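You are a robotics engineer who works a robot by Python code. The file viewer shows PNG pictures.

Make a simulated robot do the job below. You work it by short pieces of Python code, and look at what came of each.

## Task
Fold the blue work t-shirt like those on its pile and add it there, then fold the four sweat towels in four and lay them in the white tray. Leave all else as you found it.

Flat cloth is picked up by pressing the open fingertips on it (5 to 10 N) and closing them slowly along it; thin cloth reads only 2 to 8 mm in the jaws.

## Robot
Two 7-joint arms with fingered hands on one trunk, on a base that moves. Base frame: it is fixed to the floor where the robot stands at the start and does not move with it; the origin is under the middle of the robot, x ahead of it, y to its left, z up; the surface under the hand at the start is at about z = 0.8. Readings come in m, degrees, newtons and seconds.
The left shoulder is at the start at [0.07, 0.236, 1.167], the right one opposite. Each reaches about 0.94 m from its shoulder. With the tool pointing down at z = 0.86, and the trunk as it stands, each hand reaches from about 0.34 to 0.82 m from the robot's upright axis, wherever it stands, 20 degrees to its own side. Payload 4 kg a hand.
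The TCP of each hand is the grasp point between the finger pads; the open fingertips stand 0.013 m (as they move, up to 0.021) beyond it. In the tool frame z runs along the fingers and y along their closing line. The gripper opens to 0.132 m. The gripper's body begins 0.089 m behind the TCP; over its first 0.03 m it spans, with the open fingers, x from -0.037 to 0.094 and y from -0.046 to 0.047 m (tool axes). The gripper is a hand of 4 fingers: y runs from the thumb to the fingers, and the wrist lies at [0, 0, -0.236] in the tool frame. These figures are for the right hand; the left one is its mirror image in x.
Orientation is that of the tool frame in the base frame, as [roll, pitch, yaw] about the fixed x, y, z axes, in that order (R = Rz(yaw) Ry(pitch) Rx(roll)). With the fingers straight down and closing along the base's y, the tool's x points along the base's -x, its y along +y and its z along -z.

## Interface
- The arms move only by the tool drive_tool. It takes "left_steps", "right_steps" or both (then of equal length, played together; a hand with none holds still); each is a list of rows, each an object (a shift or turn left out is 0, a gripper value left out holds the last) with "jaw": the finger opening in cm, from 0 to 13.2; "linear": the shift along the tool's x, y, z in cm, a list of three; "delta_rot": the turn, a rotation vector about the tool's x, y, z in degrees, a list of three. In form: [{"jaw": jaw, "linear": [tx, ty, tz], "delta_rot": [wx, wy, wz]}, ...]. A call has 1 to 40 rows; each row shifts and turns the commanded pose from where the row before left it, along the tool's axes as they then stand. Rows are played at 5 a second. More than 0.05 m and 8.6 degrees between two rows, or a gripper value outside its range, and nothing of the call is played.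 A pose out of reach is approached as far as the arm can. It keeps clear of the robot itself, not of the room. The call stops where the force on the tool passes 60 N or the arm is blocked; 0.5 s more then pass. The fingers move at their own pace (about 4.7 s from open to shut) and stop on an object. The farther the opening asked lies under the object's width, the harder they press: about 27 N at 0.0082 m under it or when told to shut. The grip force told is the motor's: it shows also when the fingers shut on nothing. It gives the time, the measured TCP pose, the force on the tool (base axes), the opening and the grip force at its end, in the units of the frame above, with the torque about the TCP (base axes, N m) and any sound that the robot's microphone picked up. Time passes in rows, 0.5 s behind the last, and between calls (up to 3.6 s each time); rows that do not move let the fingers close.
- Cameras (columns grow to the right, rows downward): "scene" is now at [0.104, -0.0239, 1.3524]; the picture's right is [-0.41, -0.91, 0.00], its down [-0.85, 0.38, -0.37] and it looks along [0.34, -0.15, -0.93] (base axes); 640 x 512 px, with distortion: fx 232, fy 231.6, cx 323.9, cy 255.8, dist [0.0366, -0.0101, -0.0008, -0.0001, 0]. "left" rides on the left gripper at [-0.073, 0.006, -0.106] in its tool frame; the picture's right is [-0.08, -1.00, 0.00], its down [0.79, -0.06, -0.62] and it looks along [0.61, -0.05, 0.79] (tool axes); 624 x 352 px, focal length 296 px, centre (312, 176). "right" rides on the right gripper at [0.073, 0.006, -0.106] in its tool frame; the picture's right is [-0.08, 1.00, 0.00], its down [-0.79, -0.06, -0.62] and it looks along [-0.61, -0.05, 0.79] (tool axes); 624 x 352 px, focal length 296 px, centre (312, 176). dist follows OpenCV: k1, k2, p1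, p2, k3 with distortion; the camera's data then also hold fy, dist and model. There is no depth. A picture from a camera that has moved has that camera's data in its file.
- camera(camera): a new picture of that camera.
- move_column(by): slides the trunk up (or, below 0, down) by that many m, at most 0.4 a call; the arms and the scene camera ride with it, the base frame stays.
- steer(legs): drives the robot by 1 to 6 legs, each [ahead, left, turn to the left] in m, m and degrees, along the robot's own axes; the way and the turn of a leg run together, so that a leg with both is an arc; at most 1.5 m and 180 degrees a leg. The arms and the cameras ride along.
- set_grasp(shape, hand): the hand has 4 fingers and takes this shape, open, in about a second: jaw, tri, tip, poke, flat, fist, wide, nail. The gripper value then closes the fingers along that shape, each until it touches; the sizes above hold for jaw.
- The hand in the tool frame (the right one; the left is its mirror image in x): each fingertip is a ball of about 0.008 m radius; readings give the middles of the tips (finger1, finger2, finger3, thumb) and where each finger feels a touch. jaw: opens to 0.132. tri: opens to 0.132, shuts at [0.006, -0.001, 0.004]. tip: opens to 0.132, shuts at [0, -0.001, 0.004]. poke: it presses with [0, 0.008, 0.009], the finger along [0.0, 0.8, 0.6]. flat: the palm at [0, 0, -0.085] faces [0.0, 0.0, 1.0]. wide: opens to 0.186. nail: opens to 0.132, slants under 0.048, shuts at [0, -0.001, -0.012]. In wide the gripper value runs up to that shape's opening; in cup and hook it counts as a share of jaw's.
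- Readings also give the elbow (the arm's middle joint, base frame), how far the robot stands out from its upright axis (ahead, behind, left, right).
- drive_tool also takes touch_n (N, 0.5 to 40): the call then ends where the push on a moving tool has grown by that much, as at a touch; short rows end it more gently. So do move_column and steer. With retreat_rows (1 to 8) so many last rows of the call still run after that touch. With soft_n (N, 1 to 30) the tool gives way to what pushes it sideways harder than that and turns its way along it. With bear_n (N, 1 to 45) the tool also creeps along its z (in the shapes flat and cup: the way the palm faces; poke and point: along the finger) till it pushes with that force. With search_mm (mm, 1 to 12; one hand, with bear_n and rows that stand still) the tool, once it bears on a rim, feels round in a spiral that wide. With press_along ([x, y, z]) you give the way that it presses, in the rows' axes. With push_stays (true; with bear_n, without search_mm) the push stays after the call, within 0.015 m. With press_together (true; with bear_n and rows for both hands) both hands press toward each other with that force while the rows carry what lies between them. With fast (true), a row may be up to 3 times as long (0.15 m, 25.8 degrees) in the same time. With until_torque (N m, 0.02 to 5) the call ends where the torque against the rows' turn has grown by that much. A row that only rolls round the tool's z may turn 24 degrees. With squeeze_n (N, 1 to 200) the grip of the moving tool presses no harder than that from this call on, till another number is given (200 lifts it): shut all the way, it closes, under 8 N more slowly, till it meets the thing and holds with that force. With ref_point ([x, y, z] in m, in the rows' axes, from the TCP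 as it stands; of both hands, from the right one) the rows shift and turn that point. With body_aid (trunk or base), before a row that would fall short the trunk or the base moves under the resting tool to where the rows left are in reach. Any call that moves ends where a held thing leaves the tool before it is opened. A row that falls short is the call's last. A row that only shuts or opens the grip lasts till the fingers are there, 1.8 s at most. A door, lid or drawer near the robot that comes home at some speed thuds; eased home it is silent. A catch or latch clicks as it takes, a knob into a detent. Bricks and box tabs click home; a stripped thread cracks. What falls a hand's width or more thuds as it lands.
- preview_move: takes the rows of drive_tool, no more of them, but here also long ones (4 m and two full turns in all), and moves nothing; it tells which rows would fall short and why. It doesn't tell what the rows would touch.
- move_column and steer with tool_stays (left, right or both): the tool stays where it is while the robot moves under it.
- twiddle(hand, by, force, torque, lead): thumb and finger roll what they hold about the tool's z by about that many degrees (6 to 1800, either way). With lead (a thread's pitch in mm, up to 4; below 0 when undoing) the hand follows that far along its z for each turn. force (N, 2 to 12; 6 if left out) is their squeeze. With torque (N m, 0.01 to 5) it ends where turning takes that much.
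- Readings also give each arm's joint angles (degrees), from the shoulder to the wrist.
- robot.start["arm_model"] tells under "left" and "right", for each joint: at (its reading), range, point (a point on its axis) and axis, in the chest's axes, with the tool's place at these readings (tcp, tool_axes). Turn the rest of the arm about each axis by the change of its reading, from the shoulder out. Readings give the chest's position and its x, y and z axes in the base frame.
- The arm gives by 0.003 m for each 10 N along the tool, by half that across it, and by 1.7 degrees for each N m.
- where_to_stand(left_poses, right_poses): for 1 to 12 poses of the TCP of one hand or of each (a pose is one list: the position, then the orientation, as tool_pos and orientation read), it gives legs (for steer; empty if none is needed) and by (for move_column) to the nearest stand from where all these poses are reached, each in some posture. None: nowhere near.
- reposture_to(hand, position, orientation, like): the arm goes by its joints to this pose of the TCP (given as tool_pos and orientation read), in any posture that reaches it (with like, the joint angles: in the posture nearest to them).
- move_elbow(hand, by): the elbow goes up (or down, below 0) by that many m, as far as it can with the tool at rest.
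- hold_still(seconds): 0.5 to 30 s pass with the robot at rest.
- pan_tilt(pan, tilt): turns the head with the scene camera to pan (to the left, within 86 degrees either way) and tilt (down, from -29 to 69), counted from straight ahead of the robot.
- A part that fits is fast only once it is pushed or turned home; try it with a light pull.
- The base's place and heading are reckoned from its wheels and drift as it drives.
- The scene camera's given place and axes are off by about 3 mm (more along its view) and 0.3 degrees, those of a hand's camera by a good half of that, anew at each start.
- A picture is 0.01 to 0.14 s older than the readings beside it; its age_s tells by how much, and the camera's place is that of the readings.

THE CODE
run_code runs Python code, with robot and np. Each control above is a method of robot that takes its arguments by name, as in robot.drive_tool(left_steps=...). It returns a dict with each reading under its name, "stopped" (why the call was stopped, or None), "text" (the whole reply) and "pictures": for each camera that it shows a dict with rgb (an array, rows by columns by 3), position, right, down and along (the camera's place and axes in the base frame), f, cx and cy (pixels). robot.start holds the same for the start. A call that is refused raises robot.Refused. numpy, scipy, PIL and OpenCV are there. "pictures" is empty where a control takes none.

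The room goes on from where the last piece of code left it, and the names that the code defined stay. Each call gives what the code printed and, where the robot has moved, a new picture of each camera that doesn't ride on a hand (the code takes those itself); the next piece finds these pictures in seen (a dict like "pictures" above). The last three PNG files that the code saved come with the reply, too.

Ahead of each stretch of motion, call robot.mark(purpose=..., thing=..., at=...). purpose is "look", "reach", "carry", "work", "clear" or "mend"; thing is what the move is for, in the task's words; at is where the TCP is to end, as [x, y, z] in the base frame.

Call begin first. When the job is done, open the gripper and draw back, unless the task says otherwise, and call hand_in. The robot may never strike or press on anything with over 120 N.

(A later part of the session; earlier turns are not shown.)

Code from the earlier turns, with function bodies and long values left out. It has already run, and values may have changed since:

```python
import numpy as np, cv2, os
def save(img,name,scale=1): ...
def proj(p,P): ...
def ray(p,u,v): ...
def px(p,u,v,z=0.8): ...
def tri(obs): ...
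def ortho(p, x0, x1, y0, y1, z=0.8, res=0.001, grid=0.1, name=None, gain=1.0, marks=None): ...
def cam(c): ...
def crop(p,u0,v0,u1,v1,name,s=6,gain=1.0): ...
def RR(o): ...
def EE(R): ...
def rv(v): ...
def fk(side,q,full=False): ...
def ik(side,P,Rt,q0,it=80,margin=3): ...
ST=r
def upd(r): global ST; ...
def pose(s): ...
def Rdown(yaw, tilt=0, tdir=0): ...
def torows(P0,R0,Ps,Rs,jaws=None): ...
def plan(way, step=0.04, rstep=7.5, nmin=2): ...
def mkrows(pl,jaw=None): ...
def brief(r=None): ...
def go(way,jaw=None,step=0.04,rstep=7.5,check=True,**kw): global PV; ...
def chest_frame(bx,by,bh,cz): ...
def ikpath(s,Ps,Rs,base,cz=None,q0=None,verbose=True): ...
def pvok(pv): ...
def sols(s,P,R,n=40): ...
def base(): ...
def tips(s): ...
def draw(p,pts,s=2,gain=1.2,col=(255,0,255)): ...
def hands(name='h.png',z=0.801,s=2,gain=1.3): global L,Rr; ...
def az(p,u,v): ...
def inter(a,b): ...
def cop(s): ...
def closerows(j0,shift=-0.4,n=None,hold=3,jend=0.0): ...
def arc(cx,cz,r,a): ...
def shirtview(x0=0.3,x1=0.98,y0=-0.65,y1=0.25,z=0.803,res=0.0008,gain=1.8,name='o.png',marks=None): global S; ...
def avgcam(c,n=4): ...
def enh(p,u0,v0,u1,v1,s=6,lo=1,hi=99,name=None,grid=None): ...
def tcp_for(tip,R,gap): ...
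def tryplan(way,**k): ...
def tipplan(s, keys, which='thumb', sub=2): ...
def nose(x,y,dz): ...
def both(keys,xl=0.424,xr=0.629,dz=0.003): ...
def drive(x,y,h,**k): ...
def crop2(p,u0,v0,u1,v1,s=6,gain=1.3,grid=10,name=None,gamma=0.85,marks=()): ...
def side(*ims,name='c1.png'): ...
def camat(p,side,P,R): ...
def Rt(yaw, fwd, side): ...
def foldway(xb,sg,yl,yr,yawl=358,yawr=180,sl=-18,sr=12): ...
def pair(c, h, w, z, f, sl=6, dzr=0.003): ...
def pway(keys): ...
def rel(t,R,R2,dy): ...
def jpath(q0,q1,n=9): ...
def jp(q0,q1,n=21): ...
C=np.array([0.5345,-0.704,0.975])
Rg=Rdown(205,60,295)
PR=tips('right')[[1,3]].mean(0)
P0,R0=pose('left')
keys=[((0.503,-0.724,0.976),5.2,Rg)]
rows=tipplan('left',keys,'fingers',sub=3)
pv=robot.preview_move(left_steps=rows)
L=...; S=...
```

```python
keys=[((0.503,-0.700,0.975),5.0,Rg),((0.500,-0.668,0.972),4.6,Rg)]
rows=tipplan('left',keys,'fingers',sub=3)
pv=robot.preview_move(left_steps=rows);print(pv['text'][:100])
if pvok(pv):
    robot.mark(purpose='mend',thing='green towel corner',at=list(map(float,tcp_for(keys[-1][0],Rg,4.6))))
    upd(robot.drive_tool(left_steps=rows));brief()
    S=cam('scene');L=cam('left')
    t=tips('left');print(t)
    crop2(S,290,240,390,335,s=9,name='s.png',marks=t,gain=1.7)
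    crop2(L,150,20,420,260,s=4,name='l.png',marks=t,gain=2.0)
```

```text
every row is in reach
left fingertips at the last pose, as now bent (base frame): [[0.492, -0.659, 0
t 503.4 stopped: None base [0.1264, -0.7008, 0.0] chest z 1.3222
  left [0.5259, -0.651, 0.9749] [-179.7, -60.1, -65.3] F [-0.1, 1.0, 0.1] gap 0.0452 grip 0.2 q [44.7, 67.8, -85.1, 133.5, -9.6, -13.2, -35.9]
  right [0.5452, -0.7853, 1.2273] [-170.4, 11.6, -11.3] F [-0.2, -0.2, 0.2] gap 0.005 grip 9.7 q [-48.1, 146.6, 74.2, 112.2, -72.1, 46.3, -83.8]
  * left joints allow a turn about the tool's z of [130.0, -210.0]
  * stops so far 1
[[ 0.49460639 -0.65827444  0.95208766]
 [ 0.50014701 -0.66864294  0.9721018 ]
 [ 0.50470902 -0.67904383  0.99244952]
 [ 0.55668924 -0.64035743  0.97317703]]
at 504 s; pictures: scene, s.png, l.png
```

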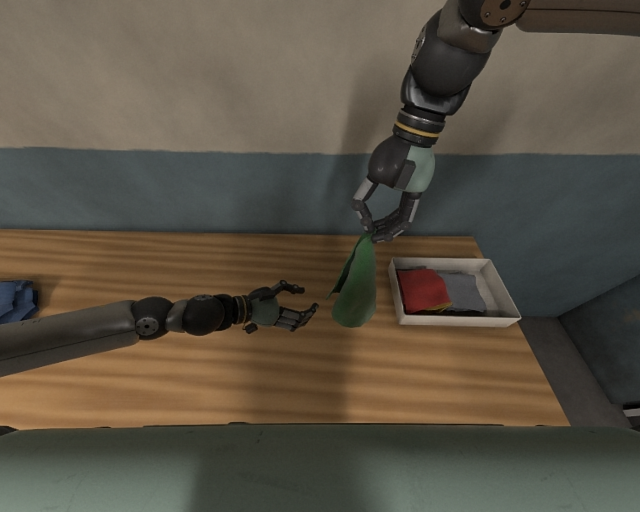

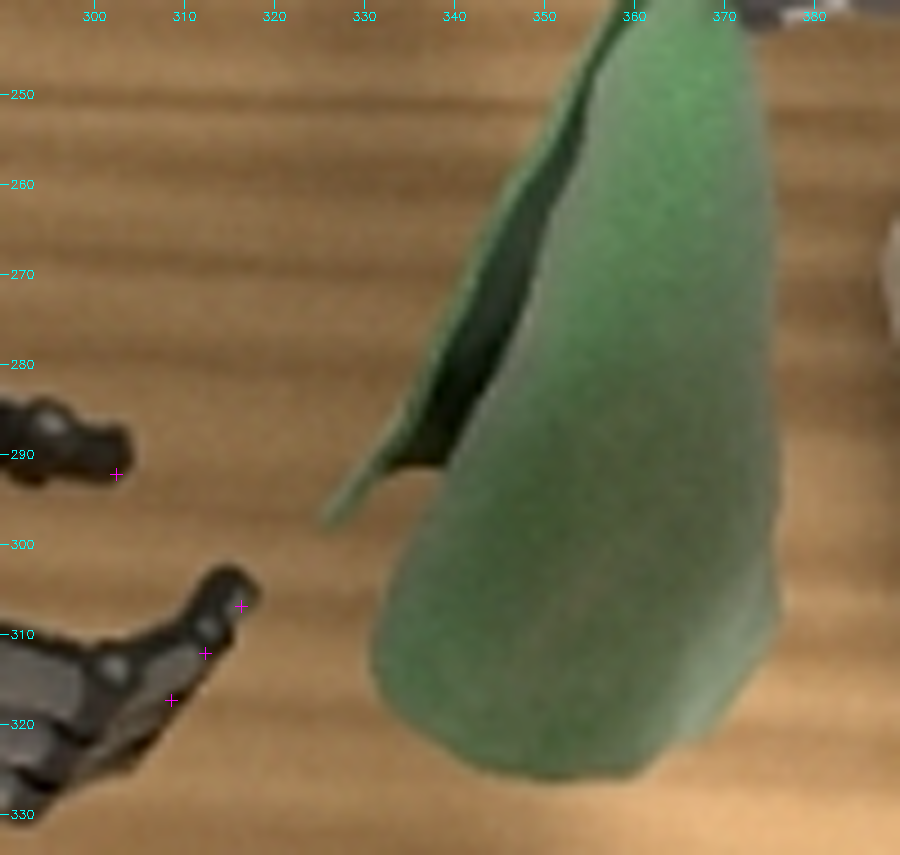

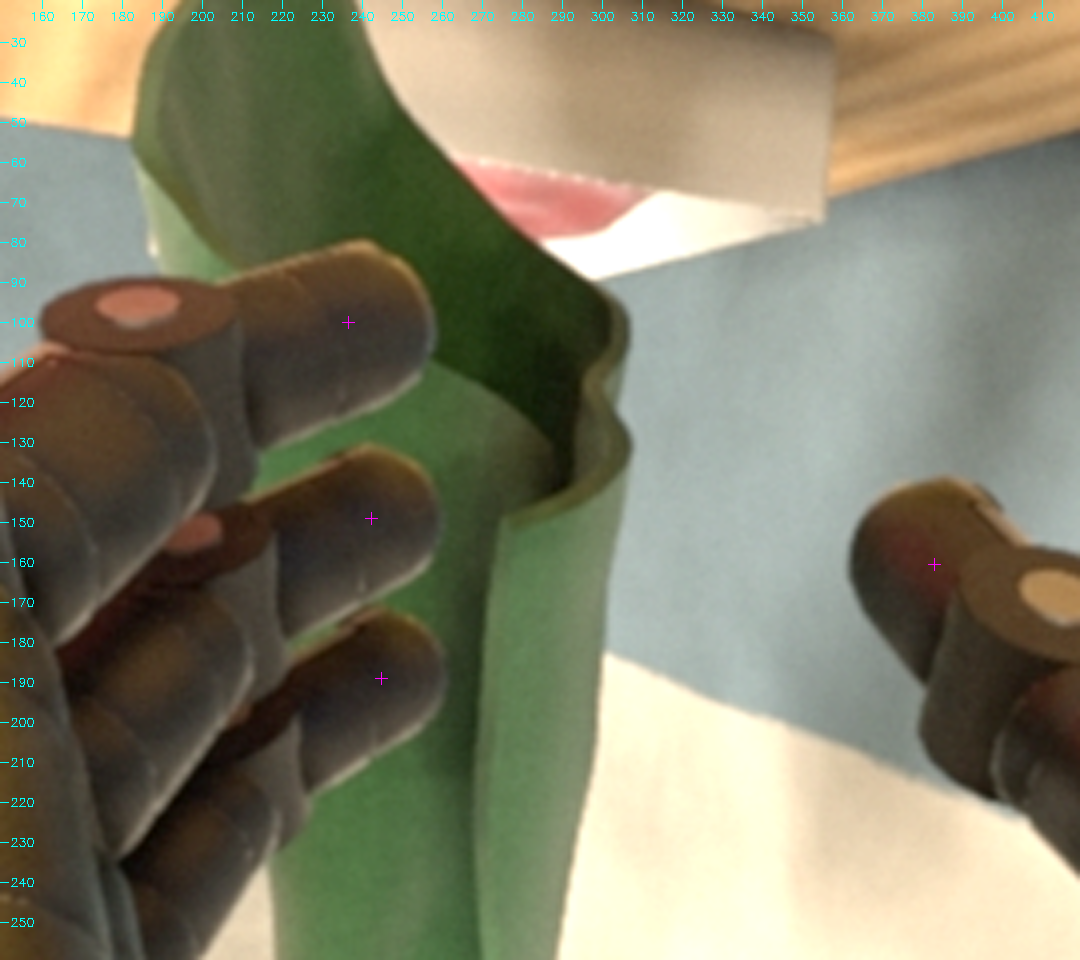

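```python
S=avgcam('scene');L=avgcam('left');Rr=avgcam('right')
t=tips('left')
crop2(S,305,255,365,325,s=14,name='s.png',marks=t,gain=1.7,grid=5)
crop2(L,170,40,350,260,s=5,name='l.png',marks=t,gain=2.0)
crop2(Rr,200,0,360,120,s=6,name='r.png',marks=t,gain=1.6)
```

```text
at 506 s; pictures: s.png, l.png, r.png
```

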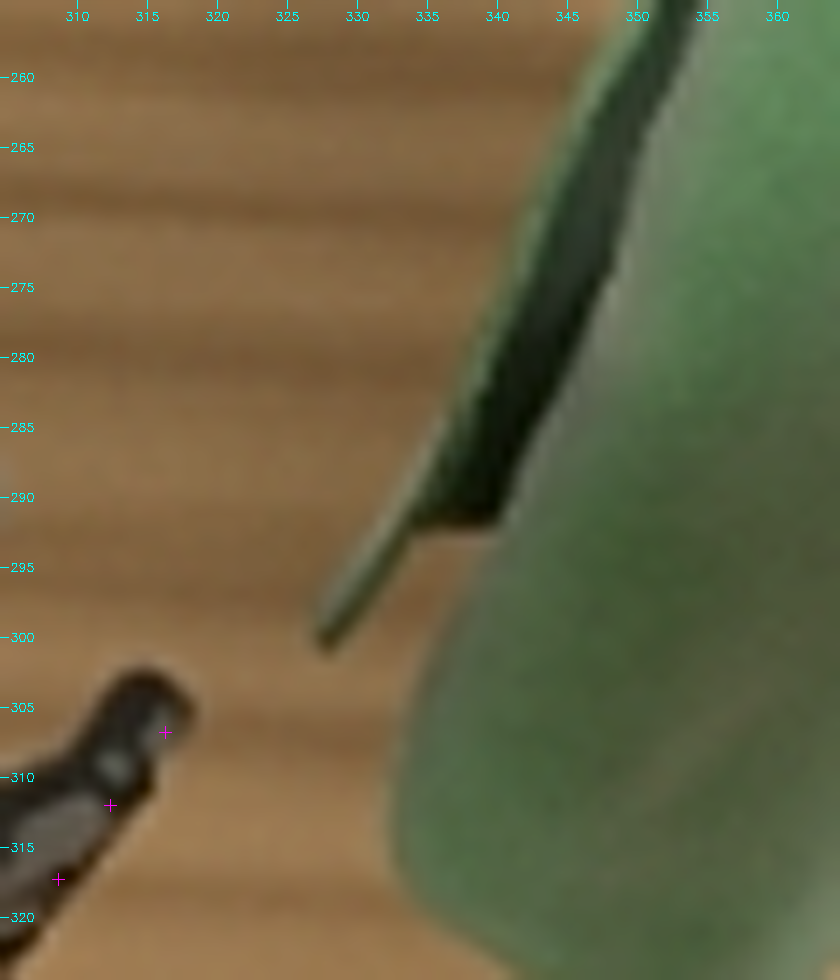

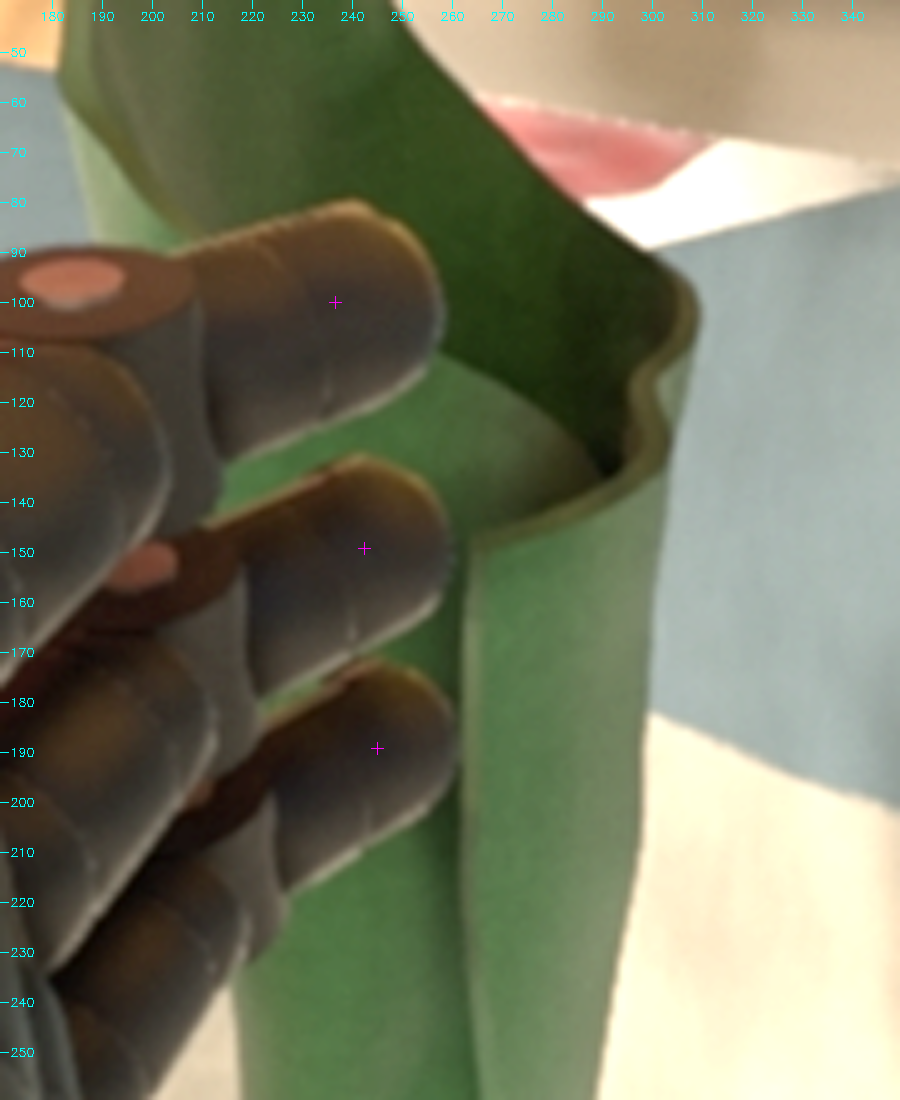

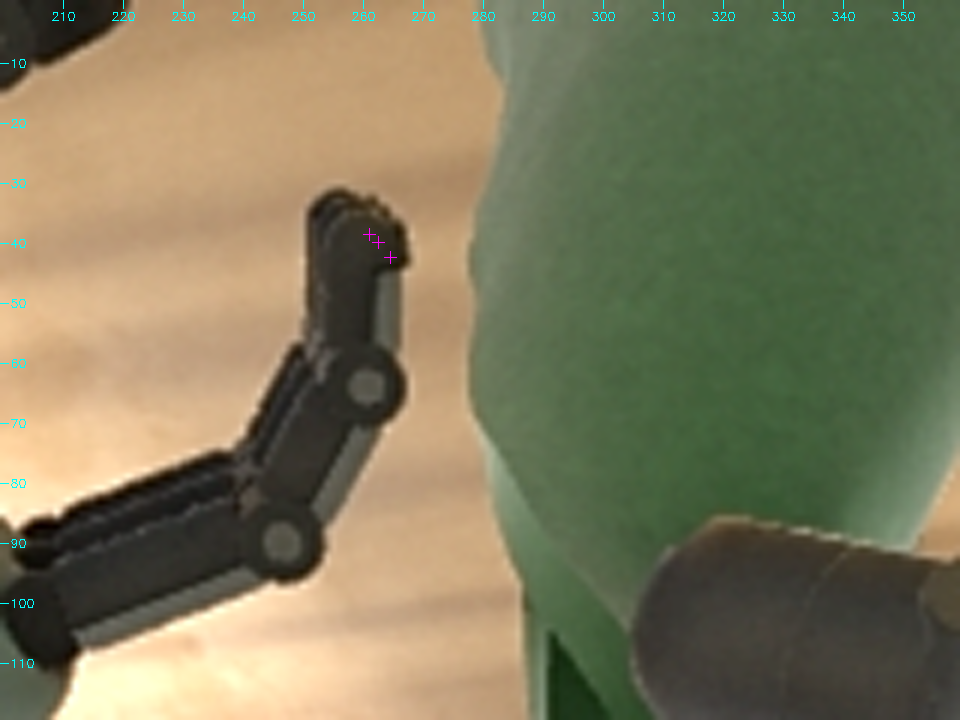

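```python
Cn,e=tri([(S,328+1.4,300.3+1.5),(L,263.5,148)]);print(Cn,e)
P0,R0=pose('left')
# finger 3 profile from the right camera
def onplane(p,u,v,X0,n):
    d=ray(p,u,v);return p['position']+d*((X0-p['position'])@n)/(d@n)
t=tips('left')
uv3=proj(Rr,t[2]);off=uv3-np.array([260.5,39.5])
for nm,(u,v) in dict(tip=(260.5,39.5),dj=(260.7,63.5),mj=(246.3,89.8),kn=(203,103)).items():
    X=onplane(Rr,u+off[0],v+off[1],t[2],R0[:,0]);print(nm,np.round(R0.T@(X-P0),4))
def bgmask(p):
    im=p['rgb'].astype(float);r,g,b=im[...,0],im[...,1],im[...,2]
    green=(g>r*1.04)&(g>b*1.06)
    dark=(im.max(-1)<75)
    return ~(green|dark)
ims=[]
for z in (0.96,0.975,0.99,1.005):
    xs=np.arange(0.62,0.46,-0.0005);ys=np.arange(-0.66,-0.80,-0.0005);Xg,Yg=np.meshgrid(xs,ys,indexing='ij');Pg=np.stack([Xg,Yg,np.full_like(Xg,z)],-1)
    out=np.zeros(Xg.shape+(3,),np.uint8)
    for k,(p,o) in enumerate(((S,(1.4,1.5)),(L,(0,0)),(Rr,tuple(off)))):
        m=bgmask(p).astype(np.float32);uv=np.nan_to_num(proj(p,Pg)-np.array(o),nan=-100).astype(np.float32)
        v=cv2.remap(m,uv[...,0],uv[...,1],cv2.INTER_LINEAR,borderValue=0)
        out[...,k]=(255*(1-v)).astype(np.uint8)
    for x in np.arange(0.48,0.62,0.02):
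        r_=int((0.62-x)/0.0005);cv2.line(out,(0,r_),(out.shape[1],r_),(90,90,90),1);cv2.putText(out,'%.2f'%x,(1,r_-2),0,0.35,(255,128,0),1)
    for y in np.arange(-0.78,-0.66,0.02):
        c_=int((-0.66-y)/0.0005);cv2.line(out,(c_,0),(c_,out.shape[0]),(90,90,90),1);cv2.putText(out,'%.2f'%y,(c_-16,10),0,0.33,(255,128,0),1)
    cv2.putText(out,'z%.3f'%z,(200,310),0,0.5,(255,0,0),1)
    ims.append(out)
save(np.vstack([np.hstack(ims[:2]),np.hstack(ims[2:])]),'c.png',2)
print(off)
for (u,v) in [(263.5,148),(280,143),(295,137),(302,130),(263,175),(263,200),(264,230),(266,258)]:
    d=ray(L,u,v);print((u,v),[ (np.round(L['position']+t_*d,3).tolist(),np.round(proj(S,L['position']+t_*d)-[1.4,1.5],1).tolist()) for t_ in (0.17,0.18,0.19,0.2,0.21,0.22,0.23)])
```

```text
[ 0.52580401 -0.71271913  0.97458593] [array([0.2, 0.6]), array([2.3, 1.2])]
tip [0.0235 0.031  0.0055]
dj [ 0.0235  0.0486 -0.0139]
mj [ 0.0235  0.0565 -0.0489]
kn [ 0.0235  0.029  -0.096 ]
[4.01858044 2.90856182]
(263.5, 148) [([0.52, -0.699, 0.973], [322.8, 303.3]), ([0.523, -0.708, 0.974], [326.4, 302.1]), ([0.526, -0.718, 0.974], [330.0, 300.9]), ([0.529, -0.727, 0.975], [333.7, 299.7]), ([0.532, -0.737, 0.975], [337.2, 298.6]), ([0.535, -0.746, 0.976], [340.8, 297.4]), ([0.538, -0.756, 0.976], [344.4, 296.2])]
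(280, 143) [([0.528, -0.696, 0.97], [321.7, 300.9]), ([0.532, -0.705, 0.97], [325.2, 299.6]), ([0.536, -0.714, 0.97], [328.7, 298.3]), ([0.539, -0.724, 0.971], [332.2, 297.0]), ([0.543, -0.733, 0.971], [335.7, 295.7]), ([0.546, -0.742, 0.972], [339.1, 294.4]), ([0.55, -0.752, 0.972], [342.5, 293.1])]
(295, 137) [([0.536, -0.693, 0.966], [320.5, 298.9]), ([0.54, -0.702, 0.966], [323.9, 297.5]), ([0.544, -0.711, 0.966], [327.3, 296.1]), ([0.548, -0.72, 0.966], [330.7, 294.7]), ([0.552, -0.729, 0.966], [334.0, 293.4]), ([0.556, -0.738, 0.966], [337.4, 292.0]), ([0.56, -0.747, 0.967], [340.6, 290.7])]
(302, 130) [([0.539, -0.691, 0.962], [319.9, 298.5]), ([0.544, -0.7, 0.961], [323.3, 297.1]), ([0.548, -0.709, 0.961], [326.6, 295.7]), ([0.552, -0.718, 0.961], [329.9, 294.3]), ([0.556, -0.727, 0.961], [333.2, 292.9]), ([0.561, -0.736, 0.961], [336.5, 291.5]), ([0.565, -0.745, 0.961], [339.7, 290.2])]
(263, 175) [([0.52, -0.697, 0.988], [322.2, 300.7]), ([0.523, -0.706, 0.99], [325.8, 299.3]), ([0.526, -0.716, 0.991], [329.5, 298.0]), ([0.529, -0.725, 0.993], [333.2, 296.6]), ([0.532, -0.735, 0.994], [336.9, 295.2]), ([0.535, -0.744, 0.995], [340.5, 293.9]), ([0.538, -0.753, 0.997], [344.1, 292.5])]
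(263, 200) [([0.519, -0.694, 1.002], [321.1, 298.2]), ([0.522, -0.704, 1.004], [324.8, 296.7]), ([0.525, -0.713, 1.007], [328.5, 295.2]), ([0.529, -0.722, 1.009], [332.2, 293.6]), ([0.532, -0.731, 1.011], [335.9, 292.1]), ([0.535, -0.74, 1.013], [339.6, 290.5]), ([0.538, -0.75, 1.016], [343.2, 289.0])]
(264, 230) [([0.519, -0.69, 1.018], [319.1, 295.3]), ([0.522, -0.699, 1.021], [322.8, 293.5]), ([0.525, -0.707, 1.025], [326.4, 291.8]), ([0.528, -0.716, 1.028], [330.1, 290.0]), ([0.531, -0.725, 1.031], [333.8, 288.2]), ([0.534, -0.734, 1.034], [337.5, 286.5]), ([0.537, -0.743, 1.037], [341.2, 284.7])]
(266, 258) [([0.519, -0.684, 1.032], [316.6, 292.5]), ([0.522, -0.692, 1.036], [320.2, 290.6]), ([0.525, -0.701, 1.04], [323.8, 288.6]), ([0.528, -0.71, 1.044], [327.5, 286.6]), ([0.531, -0.718, 1.048], [331.1, 284.6]), ([0.534, -0.727, 1.052], [334.8, 282.6]), ([0.537, -0.736, 1.056], [338.5, 280.6])]
at 506 s; pictures: c.png
```

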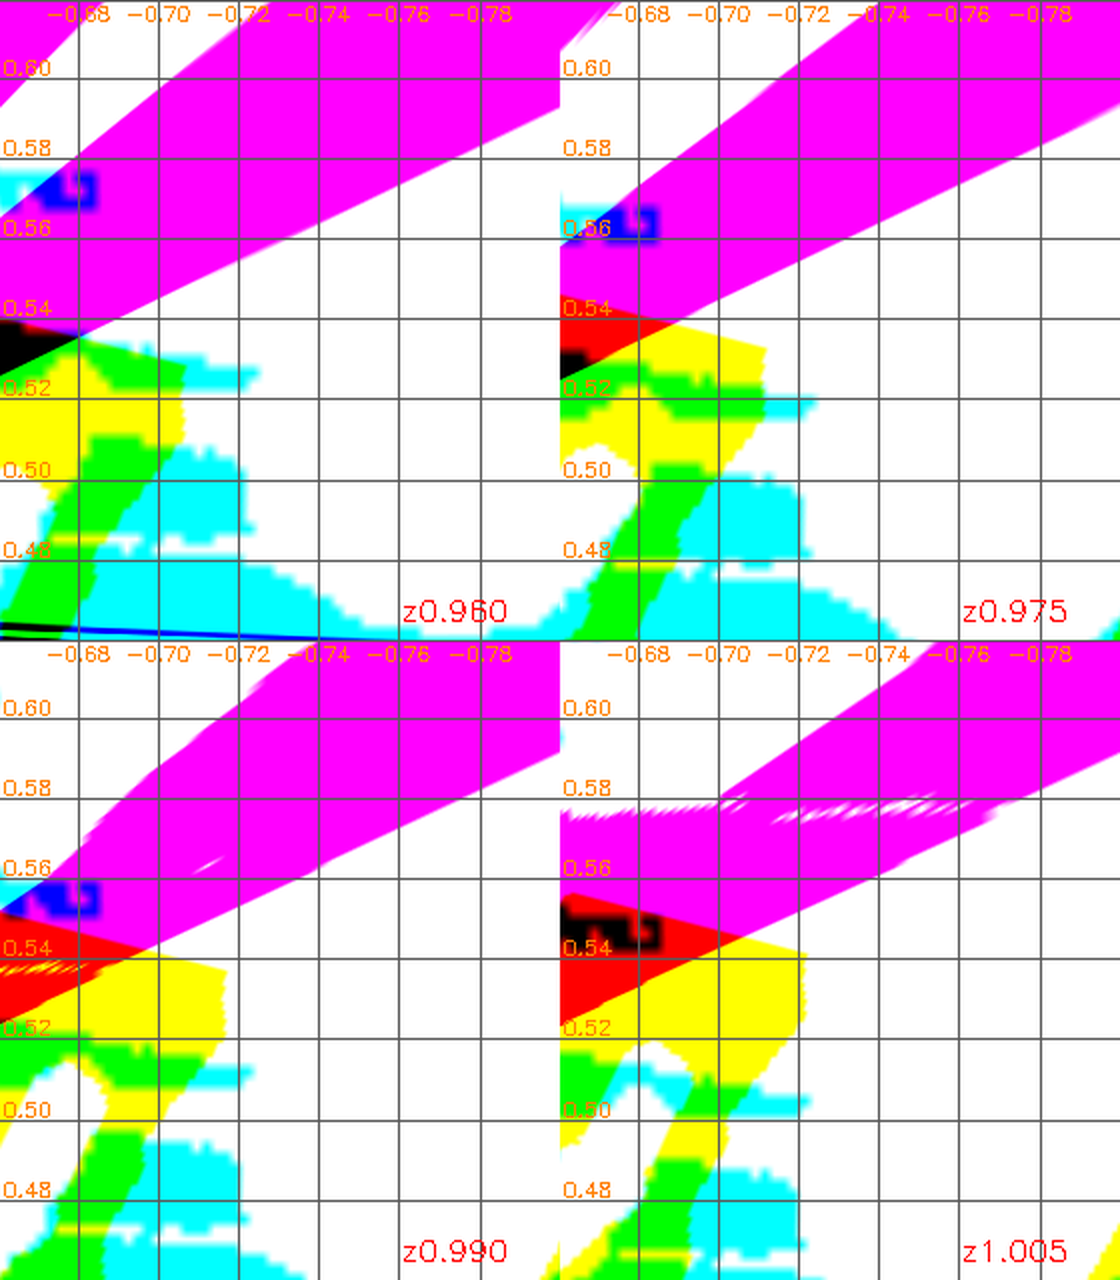

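```python
sil=[(334,319),(332.5,313),(333,306),(335.5,300),(340,292),(343,285),(348,274),(351,263)]
flap=[(328,300.5),(331,296),(334,291),(337,286),(340,279),(343,270)]
silR=[(280,0),(283,15),(280,32),(278,45),(278,65),(282,80)]
for z in (0.96,0.975,0.99,1.005):
    print('z',z)
    print(' wrap S',[np.round(px(S,u+1.4,v+1.5,z)[:2],3).tolist() for u,v in sil])
    print(' flap S',[np.round(px(S,u+1.4,v+1.5,z)[:2],3).tolist() for u,v in flap])
    print(' sil  R',[np.round(px(Rr,u+off[0],v+off[1],z)[:2],3).tolist() for u,v in silR])
for (u,v) in [(183,60),(195,75),(205,87),(258,110),(275,118),(290,132),(216,210),(218,258)]:
    d=ray(L,u,v);print((u,v),[ np.round(L['position']+t_*d,3).tolist() for t_ in (0.18,0.2,0.22,0.24,0.26)])
```

```text
z 0.96
 wrap S [[0.483, -0.727], [0.499, -0.724], [0.518, -0.726], [0.536, -0.733], [0.56, -0.746], [0.582, -0.755], [0.619, -0.772], [0.658, -0.784]]
 flap S [[0.534, -0.713], [0.548, -0.721], [0.563, -0.73], [0.579, -0.738], [0.602, -0.748], [0.633, -0.758]]
 sil  R [[0.528, -0.706], [0.512, -0.703], [0.495, -0.692], [0.48, -0.684], [0.454, -0.673], [0.431, -0.67]]
z 0.975
 wrap S [[0.477, -0.726], [0.492, -0.723], [0.511, -0.725], [0.528, -0.732], [0.552, -0.745], [0.573, -0.754], [0.609, -0.77], [0.647, -0.781]]
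 flap S [[0.527, -0.712], [0.54, -0.72], [0.555, -0.729], [0.57, -0.737], [0.592, -0.747], [0.623, -0.757]]
 sil  R [[0.533, -0.711], [0.517, -0.708], [0.501, -0.698], [0.486, -0.69], [0.462, -0.679], [0.44, -0.676]]
z 0.99
 wrap S [[0.47, -0.726], [0.486, -0.722], [0.504, -0.724], [0.521, -0.731], [0.543, -0.743], [0.564, -0.752], [0.599, -0.768], [0.637, -0.779]]
 flap S [[0.519, -0.712], [0.532, -0.72], [0.546, -0.728], [0.561, -0.736], [0.583, -0.745], [0.613, -0.755]]
 sil  R [[0.537, -0.716], [0.523, -0.714], [0.506, -0.704], [0.493, -0.696], [0.469, -0.686], [0.448, -0.683]]
z 1.005
 wrap S [[0.464, -0.725], [0.479, -0.722], [0.497, -0.723], [0.513, -0.73], [0.535, -0.742], [0.556, -0.751], [0.589, -0.766], [0.626, -0.777]]
 flap S [[0.512, -0.711], [0.524, -0.719], [0.538, -0.727], [0.553, -0.735], [0.574, -0.744], [0.602, -0.753]]
 sil  R [[0.541, -0.721], [0.528, -0.719], [0.512, -0.709], [0.499, -0.702], [0.477, -0.692], [0.457, -0.69]]
(183, 60) [[0.479, -0.714, 0.93], [0.48, -0.733, 0.926], [0.482, -0.753, 0.922], [0.483, -0.772, 0.918], [0.484, -0.792, 0.915]]
(195, 75) [[0.485, -0.714, 0.936], [0.487, -0.734, 0.933], [0.489, -0.754, 0.93], [0.491, -0.773, 0.927], [0.493, -0.793, 0.924]]
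(205, 87) [[0.49, -0.714, 0.942], [0.493, -0.734, 0.939], [0.495, -0.754, 0.937], [0.498, -0.774, 0.935], [0.5, -0.793, 0.932]]
(258, 110) [[0.519, -0.709, 0.952], [0.525, -0.728, 0.95], [0.53, -0.747, 0.949], [0.536, -0.767, 0.948], [0.542, -0.786, 0.946]]
(275, 118) [[0.528, -0.706, 0.956], [0.535, -0.725, 0.955], [0.542, -0.744, 0.954], [0.549, -0.763, 0.953], [0.556, -0.781, 0.952]]
(290, 132) [[0.537, -0.703, 0.963], [0.545, -0.721, 0.963], [0.553, -0.74, 0.963], [0.561, -0.758, 0.963], [0.568, -0.777, 0.963]]
(216, 210) [[0.496, -0.709, 1.01], [0.499, -0.728, 1.015], [0.503, -0.747, 1.021], [0.506, -0.766, 1.026], [0.509, -0.785, 1.031]]
(218, 258) [[0.496, -0.7, 1.035], [0.5, -0.718, 1.043], [0.503, -0.736, 1.052], [0.506, -0.754, 1.06], [0.509, -0.772, 1.068]]
at 506 s; pictures: none, as the robot has not moved
```

```python
Rg=Rdown(203,65,293)
keys=[((0.494,-0.698,0.973),4.0,Rg),((0.505,-0.7175,0.976),3.6,Rg)]
rows=tipplan('left',keys,'fingers',sub=4)
pv=robot.preview_move(left_steps=rows);print(pv['text'][:100])
if pvok(pv):
    robot.mark(purpose='reach',thing='green towel corner',at=[0.565,-0.725,0.983])
    upd(robot.drive_tool(left_steps=rows));brief()
    S=cam('scene');L=cam('left')
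    t=tips('left');print(t)
    crop2(S,305,255,365,325,s=14,name='s.png',marks=t,gain=1.7,grid=5)
    crop2(L,150,20,420,260,s=4,name='l.png',marks=t,gain=2.0)
```

```text
every row is in reach
left fingertips at the last pose, as now bent (base frame): [[0.497, -0.711, 0
t 508.0 stopped: None base [0.1265, -0.7008, 0.0] chest z 1.3222
  left [0.5274, -0.7028, 0.9781] [179.3, -64.9, -66.4] F [-0.4, 1.0, -0.2] gap 0.0348 grip 0.0 q [44.0, 59.8, -86.6, 130.5, -5.5, -14.0, -38.5]
  right [0.5451, -0.7852, 1.2274] [-170.4, 11.6, -11.3] F [0.2, -0.7, 0.2] gap 0.005 grip 10.3 q [-48.1, 146.6, 74.2, 112.2, -72.1, 46.3, -83.8]
  * left joints allow a turn about the tool's z of [130.0, -210.0]
  * stops so far 1
[[ 0.50183155 -0.70760359  0.95576595]
 [ 0.50561639 -0.71729022  0.97607566]
 [ 0.50858206 -0.72607647  0.9958212 ]
 [ 0.55250166 -0.69439723  0.97622645]]
at 508 s; pictures: scene, s.png, l.png
```

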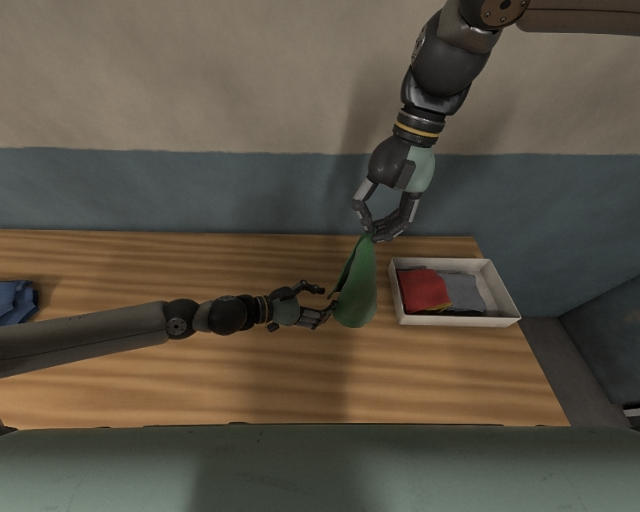

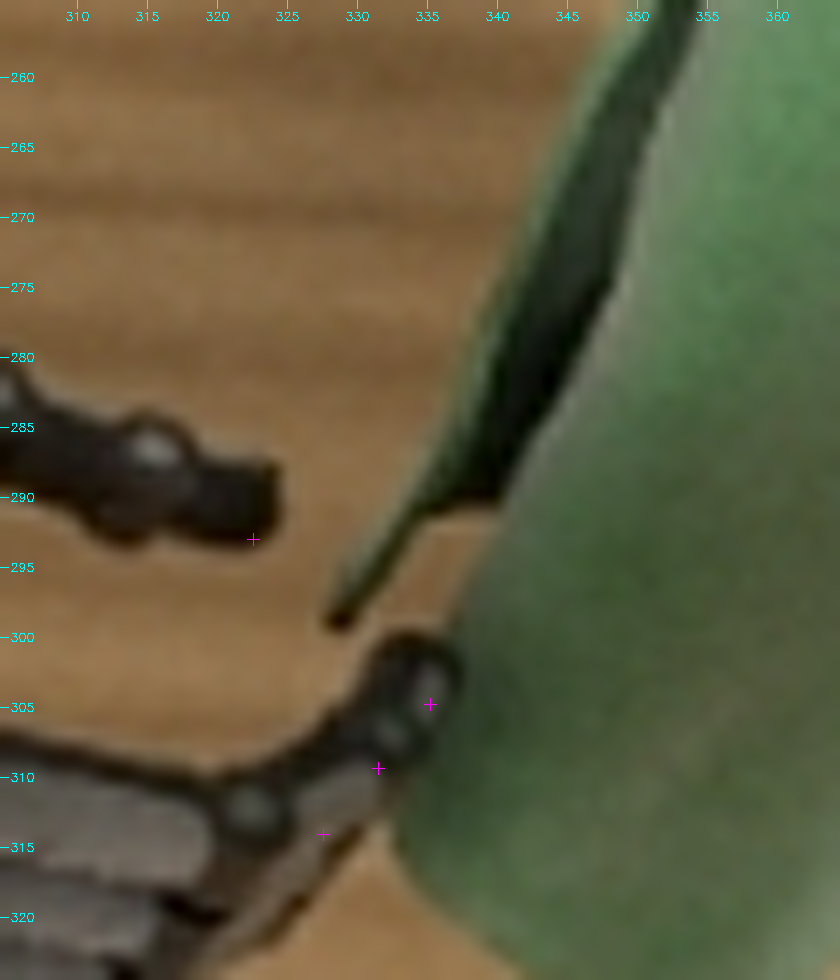

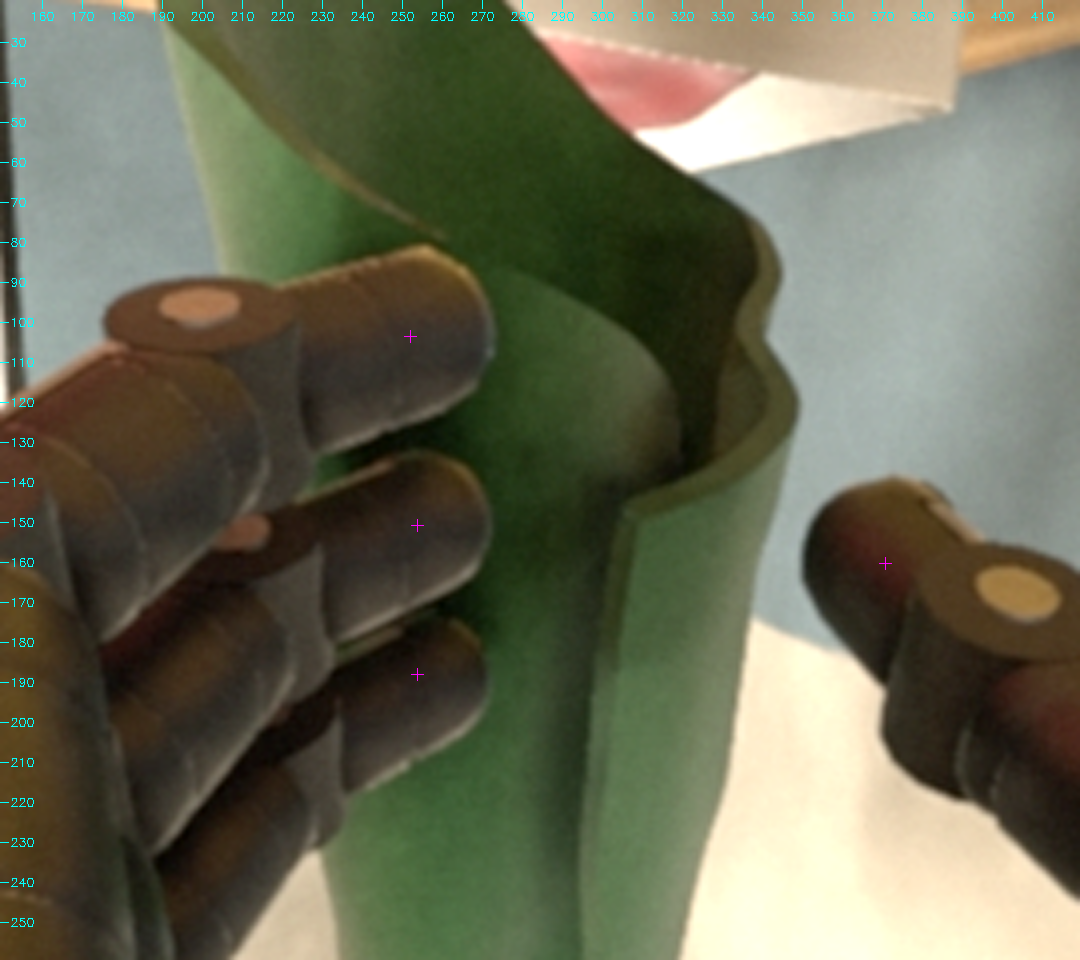

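```python
keys=[((0.524,-0.728,0.979),3.5,Rg),((0.549,-0.741,0.981),3.5,Rg)]
for k in keys:
    X=np.array(k[0]);print(np.round(proj(S,X)-[1.5,1.5],1),np.round(proj(S,X+0.0225*Rg[:,0])-[1.5,1.5],1))
rows=tipplan('left',keys,'fingers',sub=4)
pv=robot.preview_move(left_steps=rows);print(pv['text'][:100])
if pvok(pv):
    upd(robot.drive_tool(left_steps=rows));brief()
    S=cam('scene');L=cam('left')
    t=tips('left');print(t)
    crop2(S,305,255,365,325,s=14,name='s.png',marks=t,gain=1.7,grid=5)
    crop2(L,150,20,420,260,s=4,name='l.png',marks=t,gain=2.0)
```

```text
[334.  300.8] [337.8 295.7]
[338.7 291.8] [342.4 286.7]
every row is in reach
left fingertips at the last pose, as now bent (base frame): [[0.545, -0.733, 0
t 511.4 stopped: None base [0.1265, -0.7008, 0.0] chest z 1.3222
  left [0.5704, -0.7275, 0.9834] [-179.7, -65.1, -67.3] F [-0.2, 1.1, -0.2] gap 0.036 grip 0.1 q [47.6, 53.3, -84.3, 124.5, -9.7, -13.9, -34.4]
  right [0.5451, -0.7853, 1.2274] [-170.4, 11.6, -11.3] F [0.1, -0.6, 0.1] gap 0.005 grip 9.7 q [-48.1, 146.6, 74.2, 112.2, -72.1, 46.3, -83.8]
  * left joints allow a turn about the tool's z of [140.0, -210.0]
  * stops so far 1
[[ 0.54445349 -0.73277666  0.95987989]
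 [ 0.5486352  -0.74199327  0.98120259]
 [ 0.55144072 -0.75077309  1.00097438]
 [ 0.59551518 -0.71909501  0.98172859]]
at 512 s; pictures: scene, s.png, l.png
```

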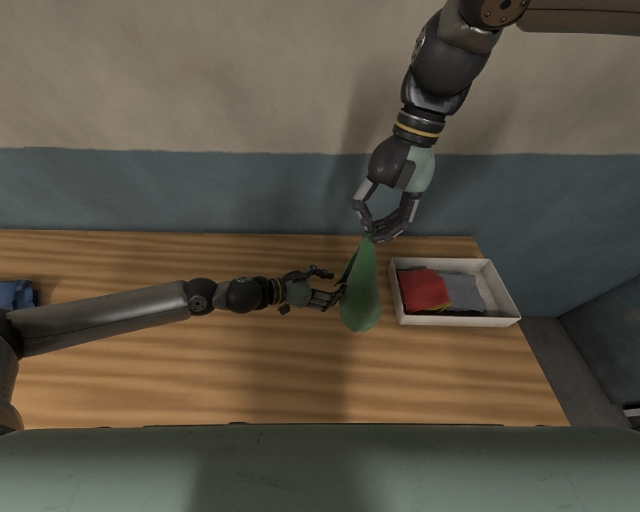

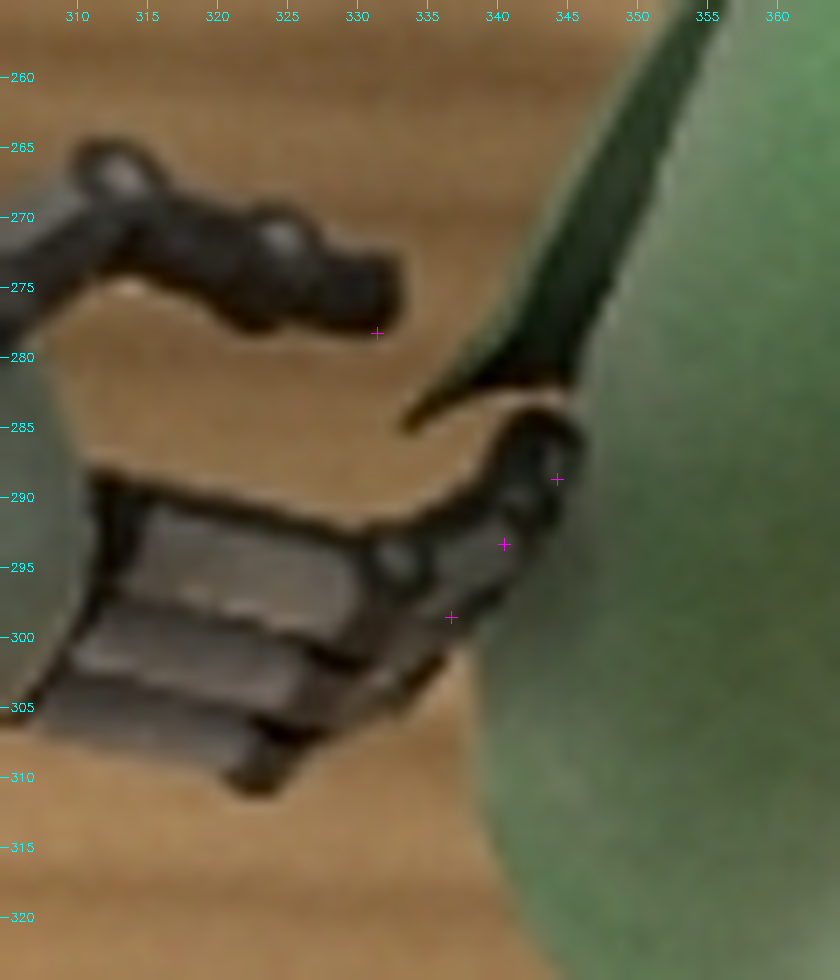

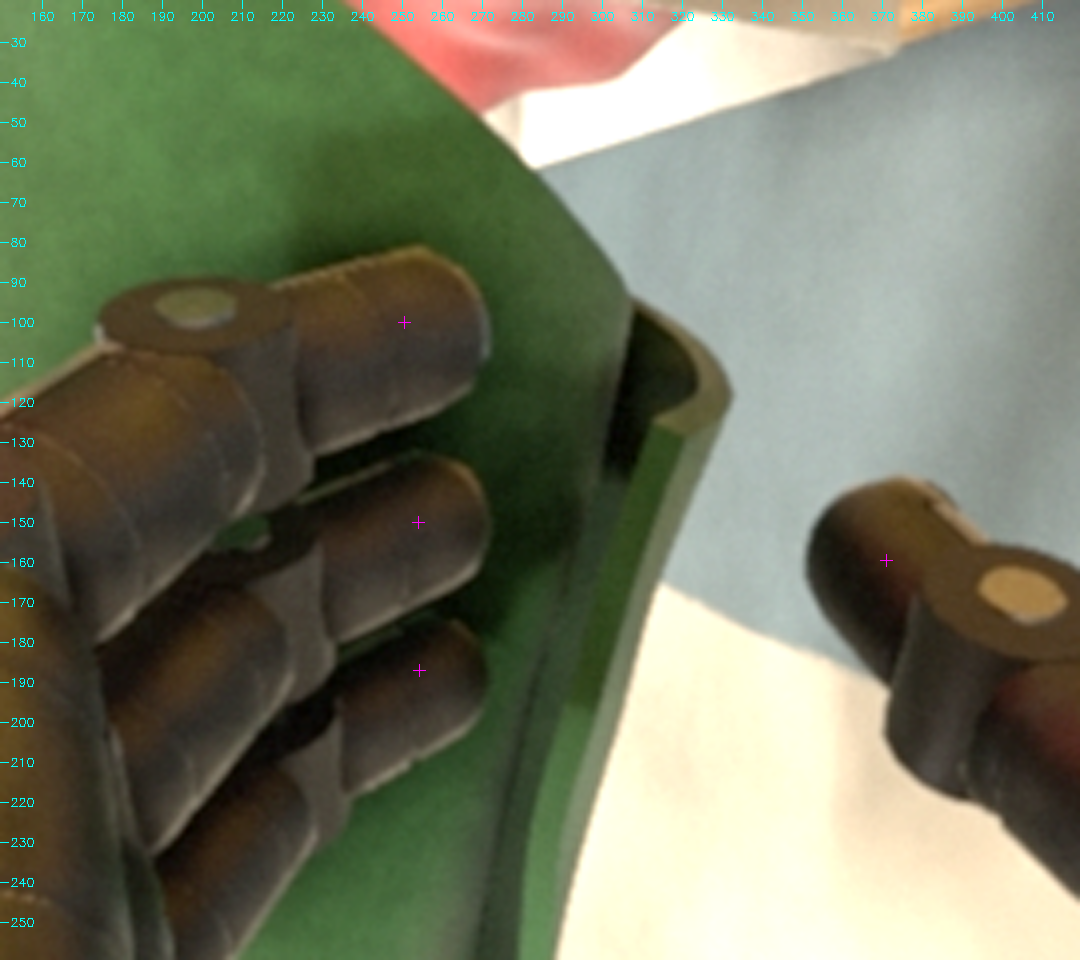

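```python
S=avgcam('scene');L=avgcam('left');P0,R0=pose('left');t=tips('left')
crop2(S,315,255,365,305,s=16,name='s.png',marks=t,gain=1.9,grid=5)
crop2(L,230,60,400,260,s=5,name='l.png',marks=t,gain=2.0)
for a,b in [((333,285.3),(316,126))]:
    X,e=tri([(S,a[0]+1.5,a[1]+1.5),(L,*b)]);print(np.round(X,3),e,np.round(R0.T@(X-P0),4))
for (u,v) in [(316,126),(308,155),(299,190),(288,230),(332,118),(308,95)]:
    d=ray(L,u,v);print((u,v),[ (np.round(R0.T@(L['position']+t_*d-P0),3).tolist(),np.round(proj(S,L['position']+t_*d)-[1.5,1.5],1).tolist()) for t_ in (0.12,0.13,0.14,0.15,0.16,0.17)])
```

```text
[ 0.574 -0.728  0.969] [array([0.3, 0.6]), array([3.7, 2.2])] [-0.012  -0.0028  0.0075]
(316, 126) [([-0.017, -0.001, -0.0], [330.6, 287.9]), ([-0.012, -0.001, 0.009], [333.8, 286.4]), ([-0.008, -0.002, 0.018], [337.1, 284.9]), ([-0.003, -0.002, 0.026], [340.2, 283.5]), ([0.002, -0.003, 0.035], [343.4, 282.0]), ([0.007, -0.003, 0.044], [346.6, 280.5])]
(308, 155) [([-0.007, 0.002, -0.006], [330.7, 286.6]), ([-0.001, 0.001, 0.002], [334.0, 285.0]), ([0.004, 0.001, 0.011], [337.3, 283.4]), ([0.01, 0.001, 0.019], [340.6, 281.8]), ([0.015, 0.001, 0.027], [343.8, 280.2]), ([0.021, 0.0, 0.035], [347.1, 278.6])]
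(299, 190) [([0.005, 0.005, -0.015], [330.2, 285.2]), ([0.011, 0.004, -0.007], [333.6, 283.4]), ([0.018, 0.004, 0.0], [336.9, 281.6]), ([0.024, 0.004, 0.008], [340.3, 279.8]), ([0.031, 0.004, 0.016], [343.6, 278.1]), ([0.037, 0.004, 0.023], [346.9, 276.3])]
(288, 230) [([0.016, 0.008, -0.026], [329.0, 284.0]), ([0.023, 0.008, -0.019], [332.3, 282.0]), ([0.031, 0.008, -0.013], [335.7, 280.1]), ([0.038, 0.009, -0.006], [339.0, 278.1]), ([0.046, 0.009, 0.0], [342.4, 276.2]), ([0.053, 0.009, 0.007], [345.8, 274.2])]
(332, 118) [([-0.02, -0.007, 0.001], [329.6, 286.8]), ([-0.016, -0.008, 0.01], [332.7, 285.3]), ([-0.012, -0.009, 0.019], [335.8, 283.7]), ([-0.007, -0.01, 0.028], [338.8, 282.2]), ([-0.003, -0.011, 0.037], [341.9, 280.6]), ([0.002, -0.012, 0.046], [344.9, 279.1])]
(308, 95) [([-0.028, 0.003, 0.005], [331.2, 291.2]), ([-0.024, 0.003, 0.014], [334.4, 289.9]), ([-0.02, 0.003, 0.024], [337.6, 288.7]), ([-0.016, 0.003, 0.033], [340.8, 287.5]), ([-0.012, 0.003, 0.042], [344.0, 286.3]), ([-0.008, 0.002, 0.051], [347.1, 285.1])]
at 513 s; pictures: s.png, l.png
```

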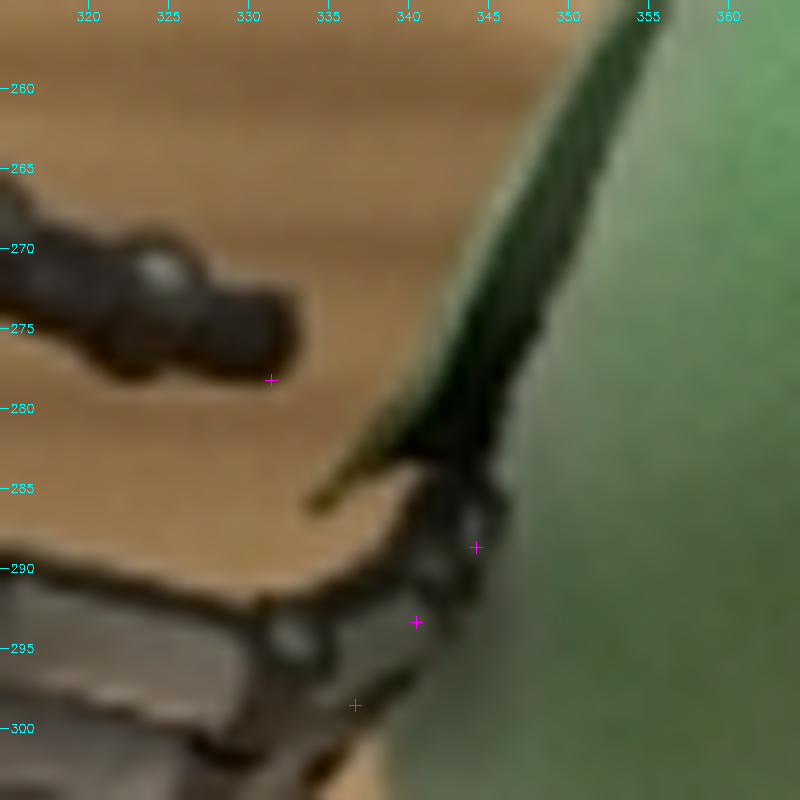

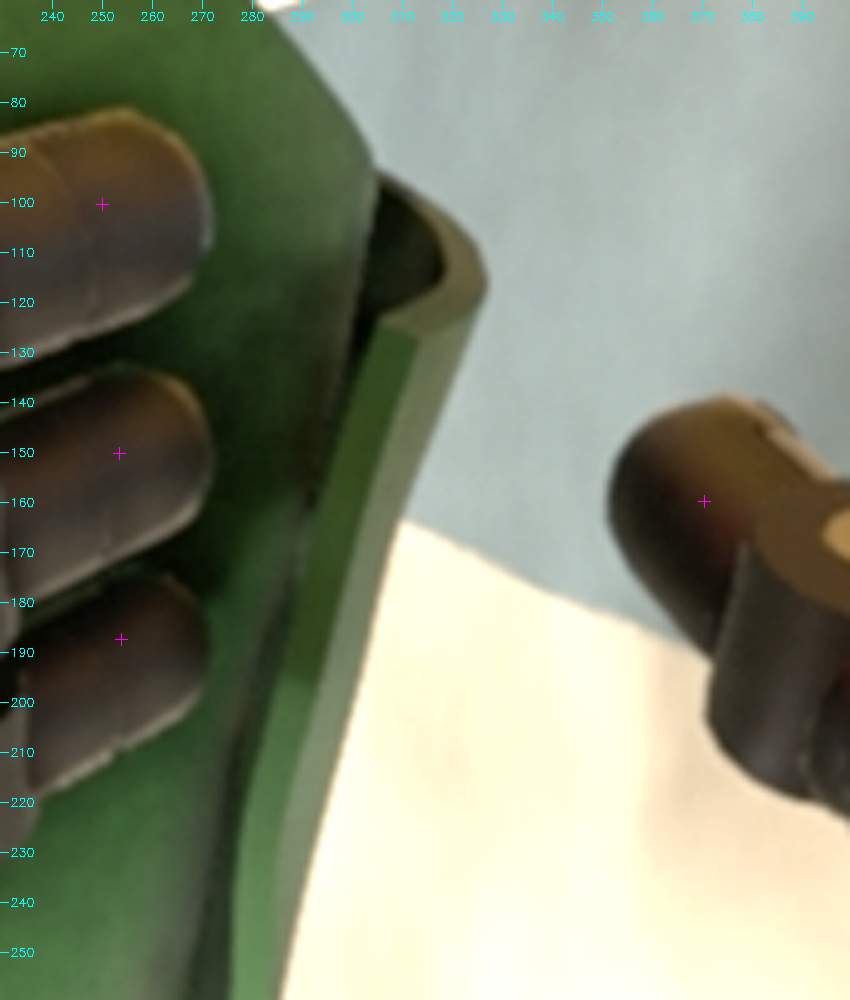

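```python
keys=[((0.552,-0.7305,0.981),3.5,Rg)]
rows=tipplan('left',keys,'fingers',sub=4)
pv=robot.preview_move(left_steps=rows);print(pv['text'][:100])
if pvok(pv):
    upd(robot.drive_tool(left_steps=rows));brief()
    S=cam('scene');L=cam('left')
    t=tips('left');print(t)
    crop2(S,305,255,365,325,s=14,name='s.png',marks=t,gain=1.7,grid=5)
    crop2(L,150,20,420,260,s=4,name='l.png',marks=t,gain=2.0)
```

```text
every row is in reach
left fingertips at the last pose, as now bent (base frame): [[0.548, -0.722, 0
t 513.9 stopped: None base [0.1264, -0.7008, 0.0] chest z 1.3222
  left [0.5739, -0.7162, 0.9828] [-179.6, -65.1, -67.4] F [-0.3, 0.8, -0.2] gap 0.036 grip 0.1 q [47.6, 54.9, -84.0, 124.2, -9.9, -12.0, -34.3]
  right [0.5451, -0.7853, 1.2274] [-170.4, 11.6, -11.3] F [0.0, -0.4, 0.2] gap 0.005 grip 9.8 q [-48.1, 146.5, 74.2, 112.2, -72.1, 46.3, -83.8]
  * left joints allow a turn about the tool's z of [140.0, -210.0]
  * stops so far 1
[[ 0.54796859 -0.72146579  0.95926081]
 [ 0.55213435 -0.73068912  0.98058373]
 [ 0.55492503 -0.73947498  1.00035494]
 [ 0.59901768 -0.70779861  0.981148  ]]
at 514 s; pictures: scene, s.png, l.png
```

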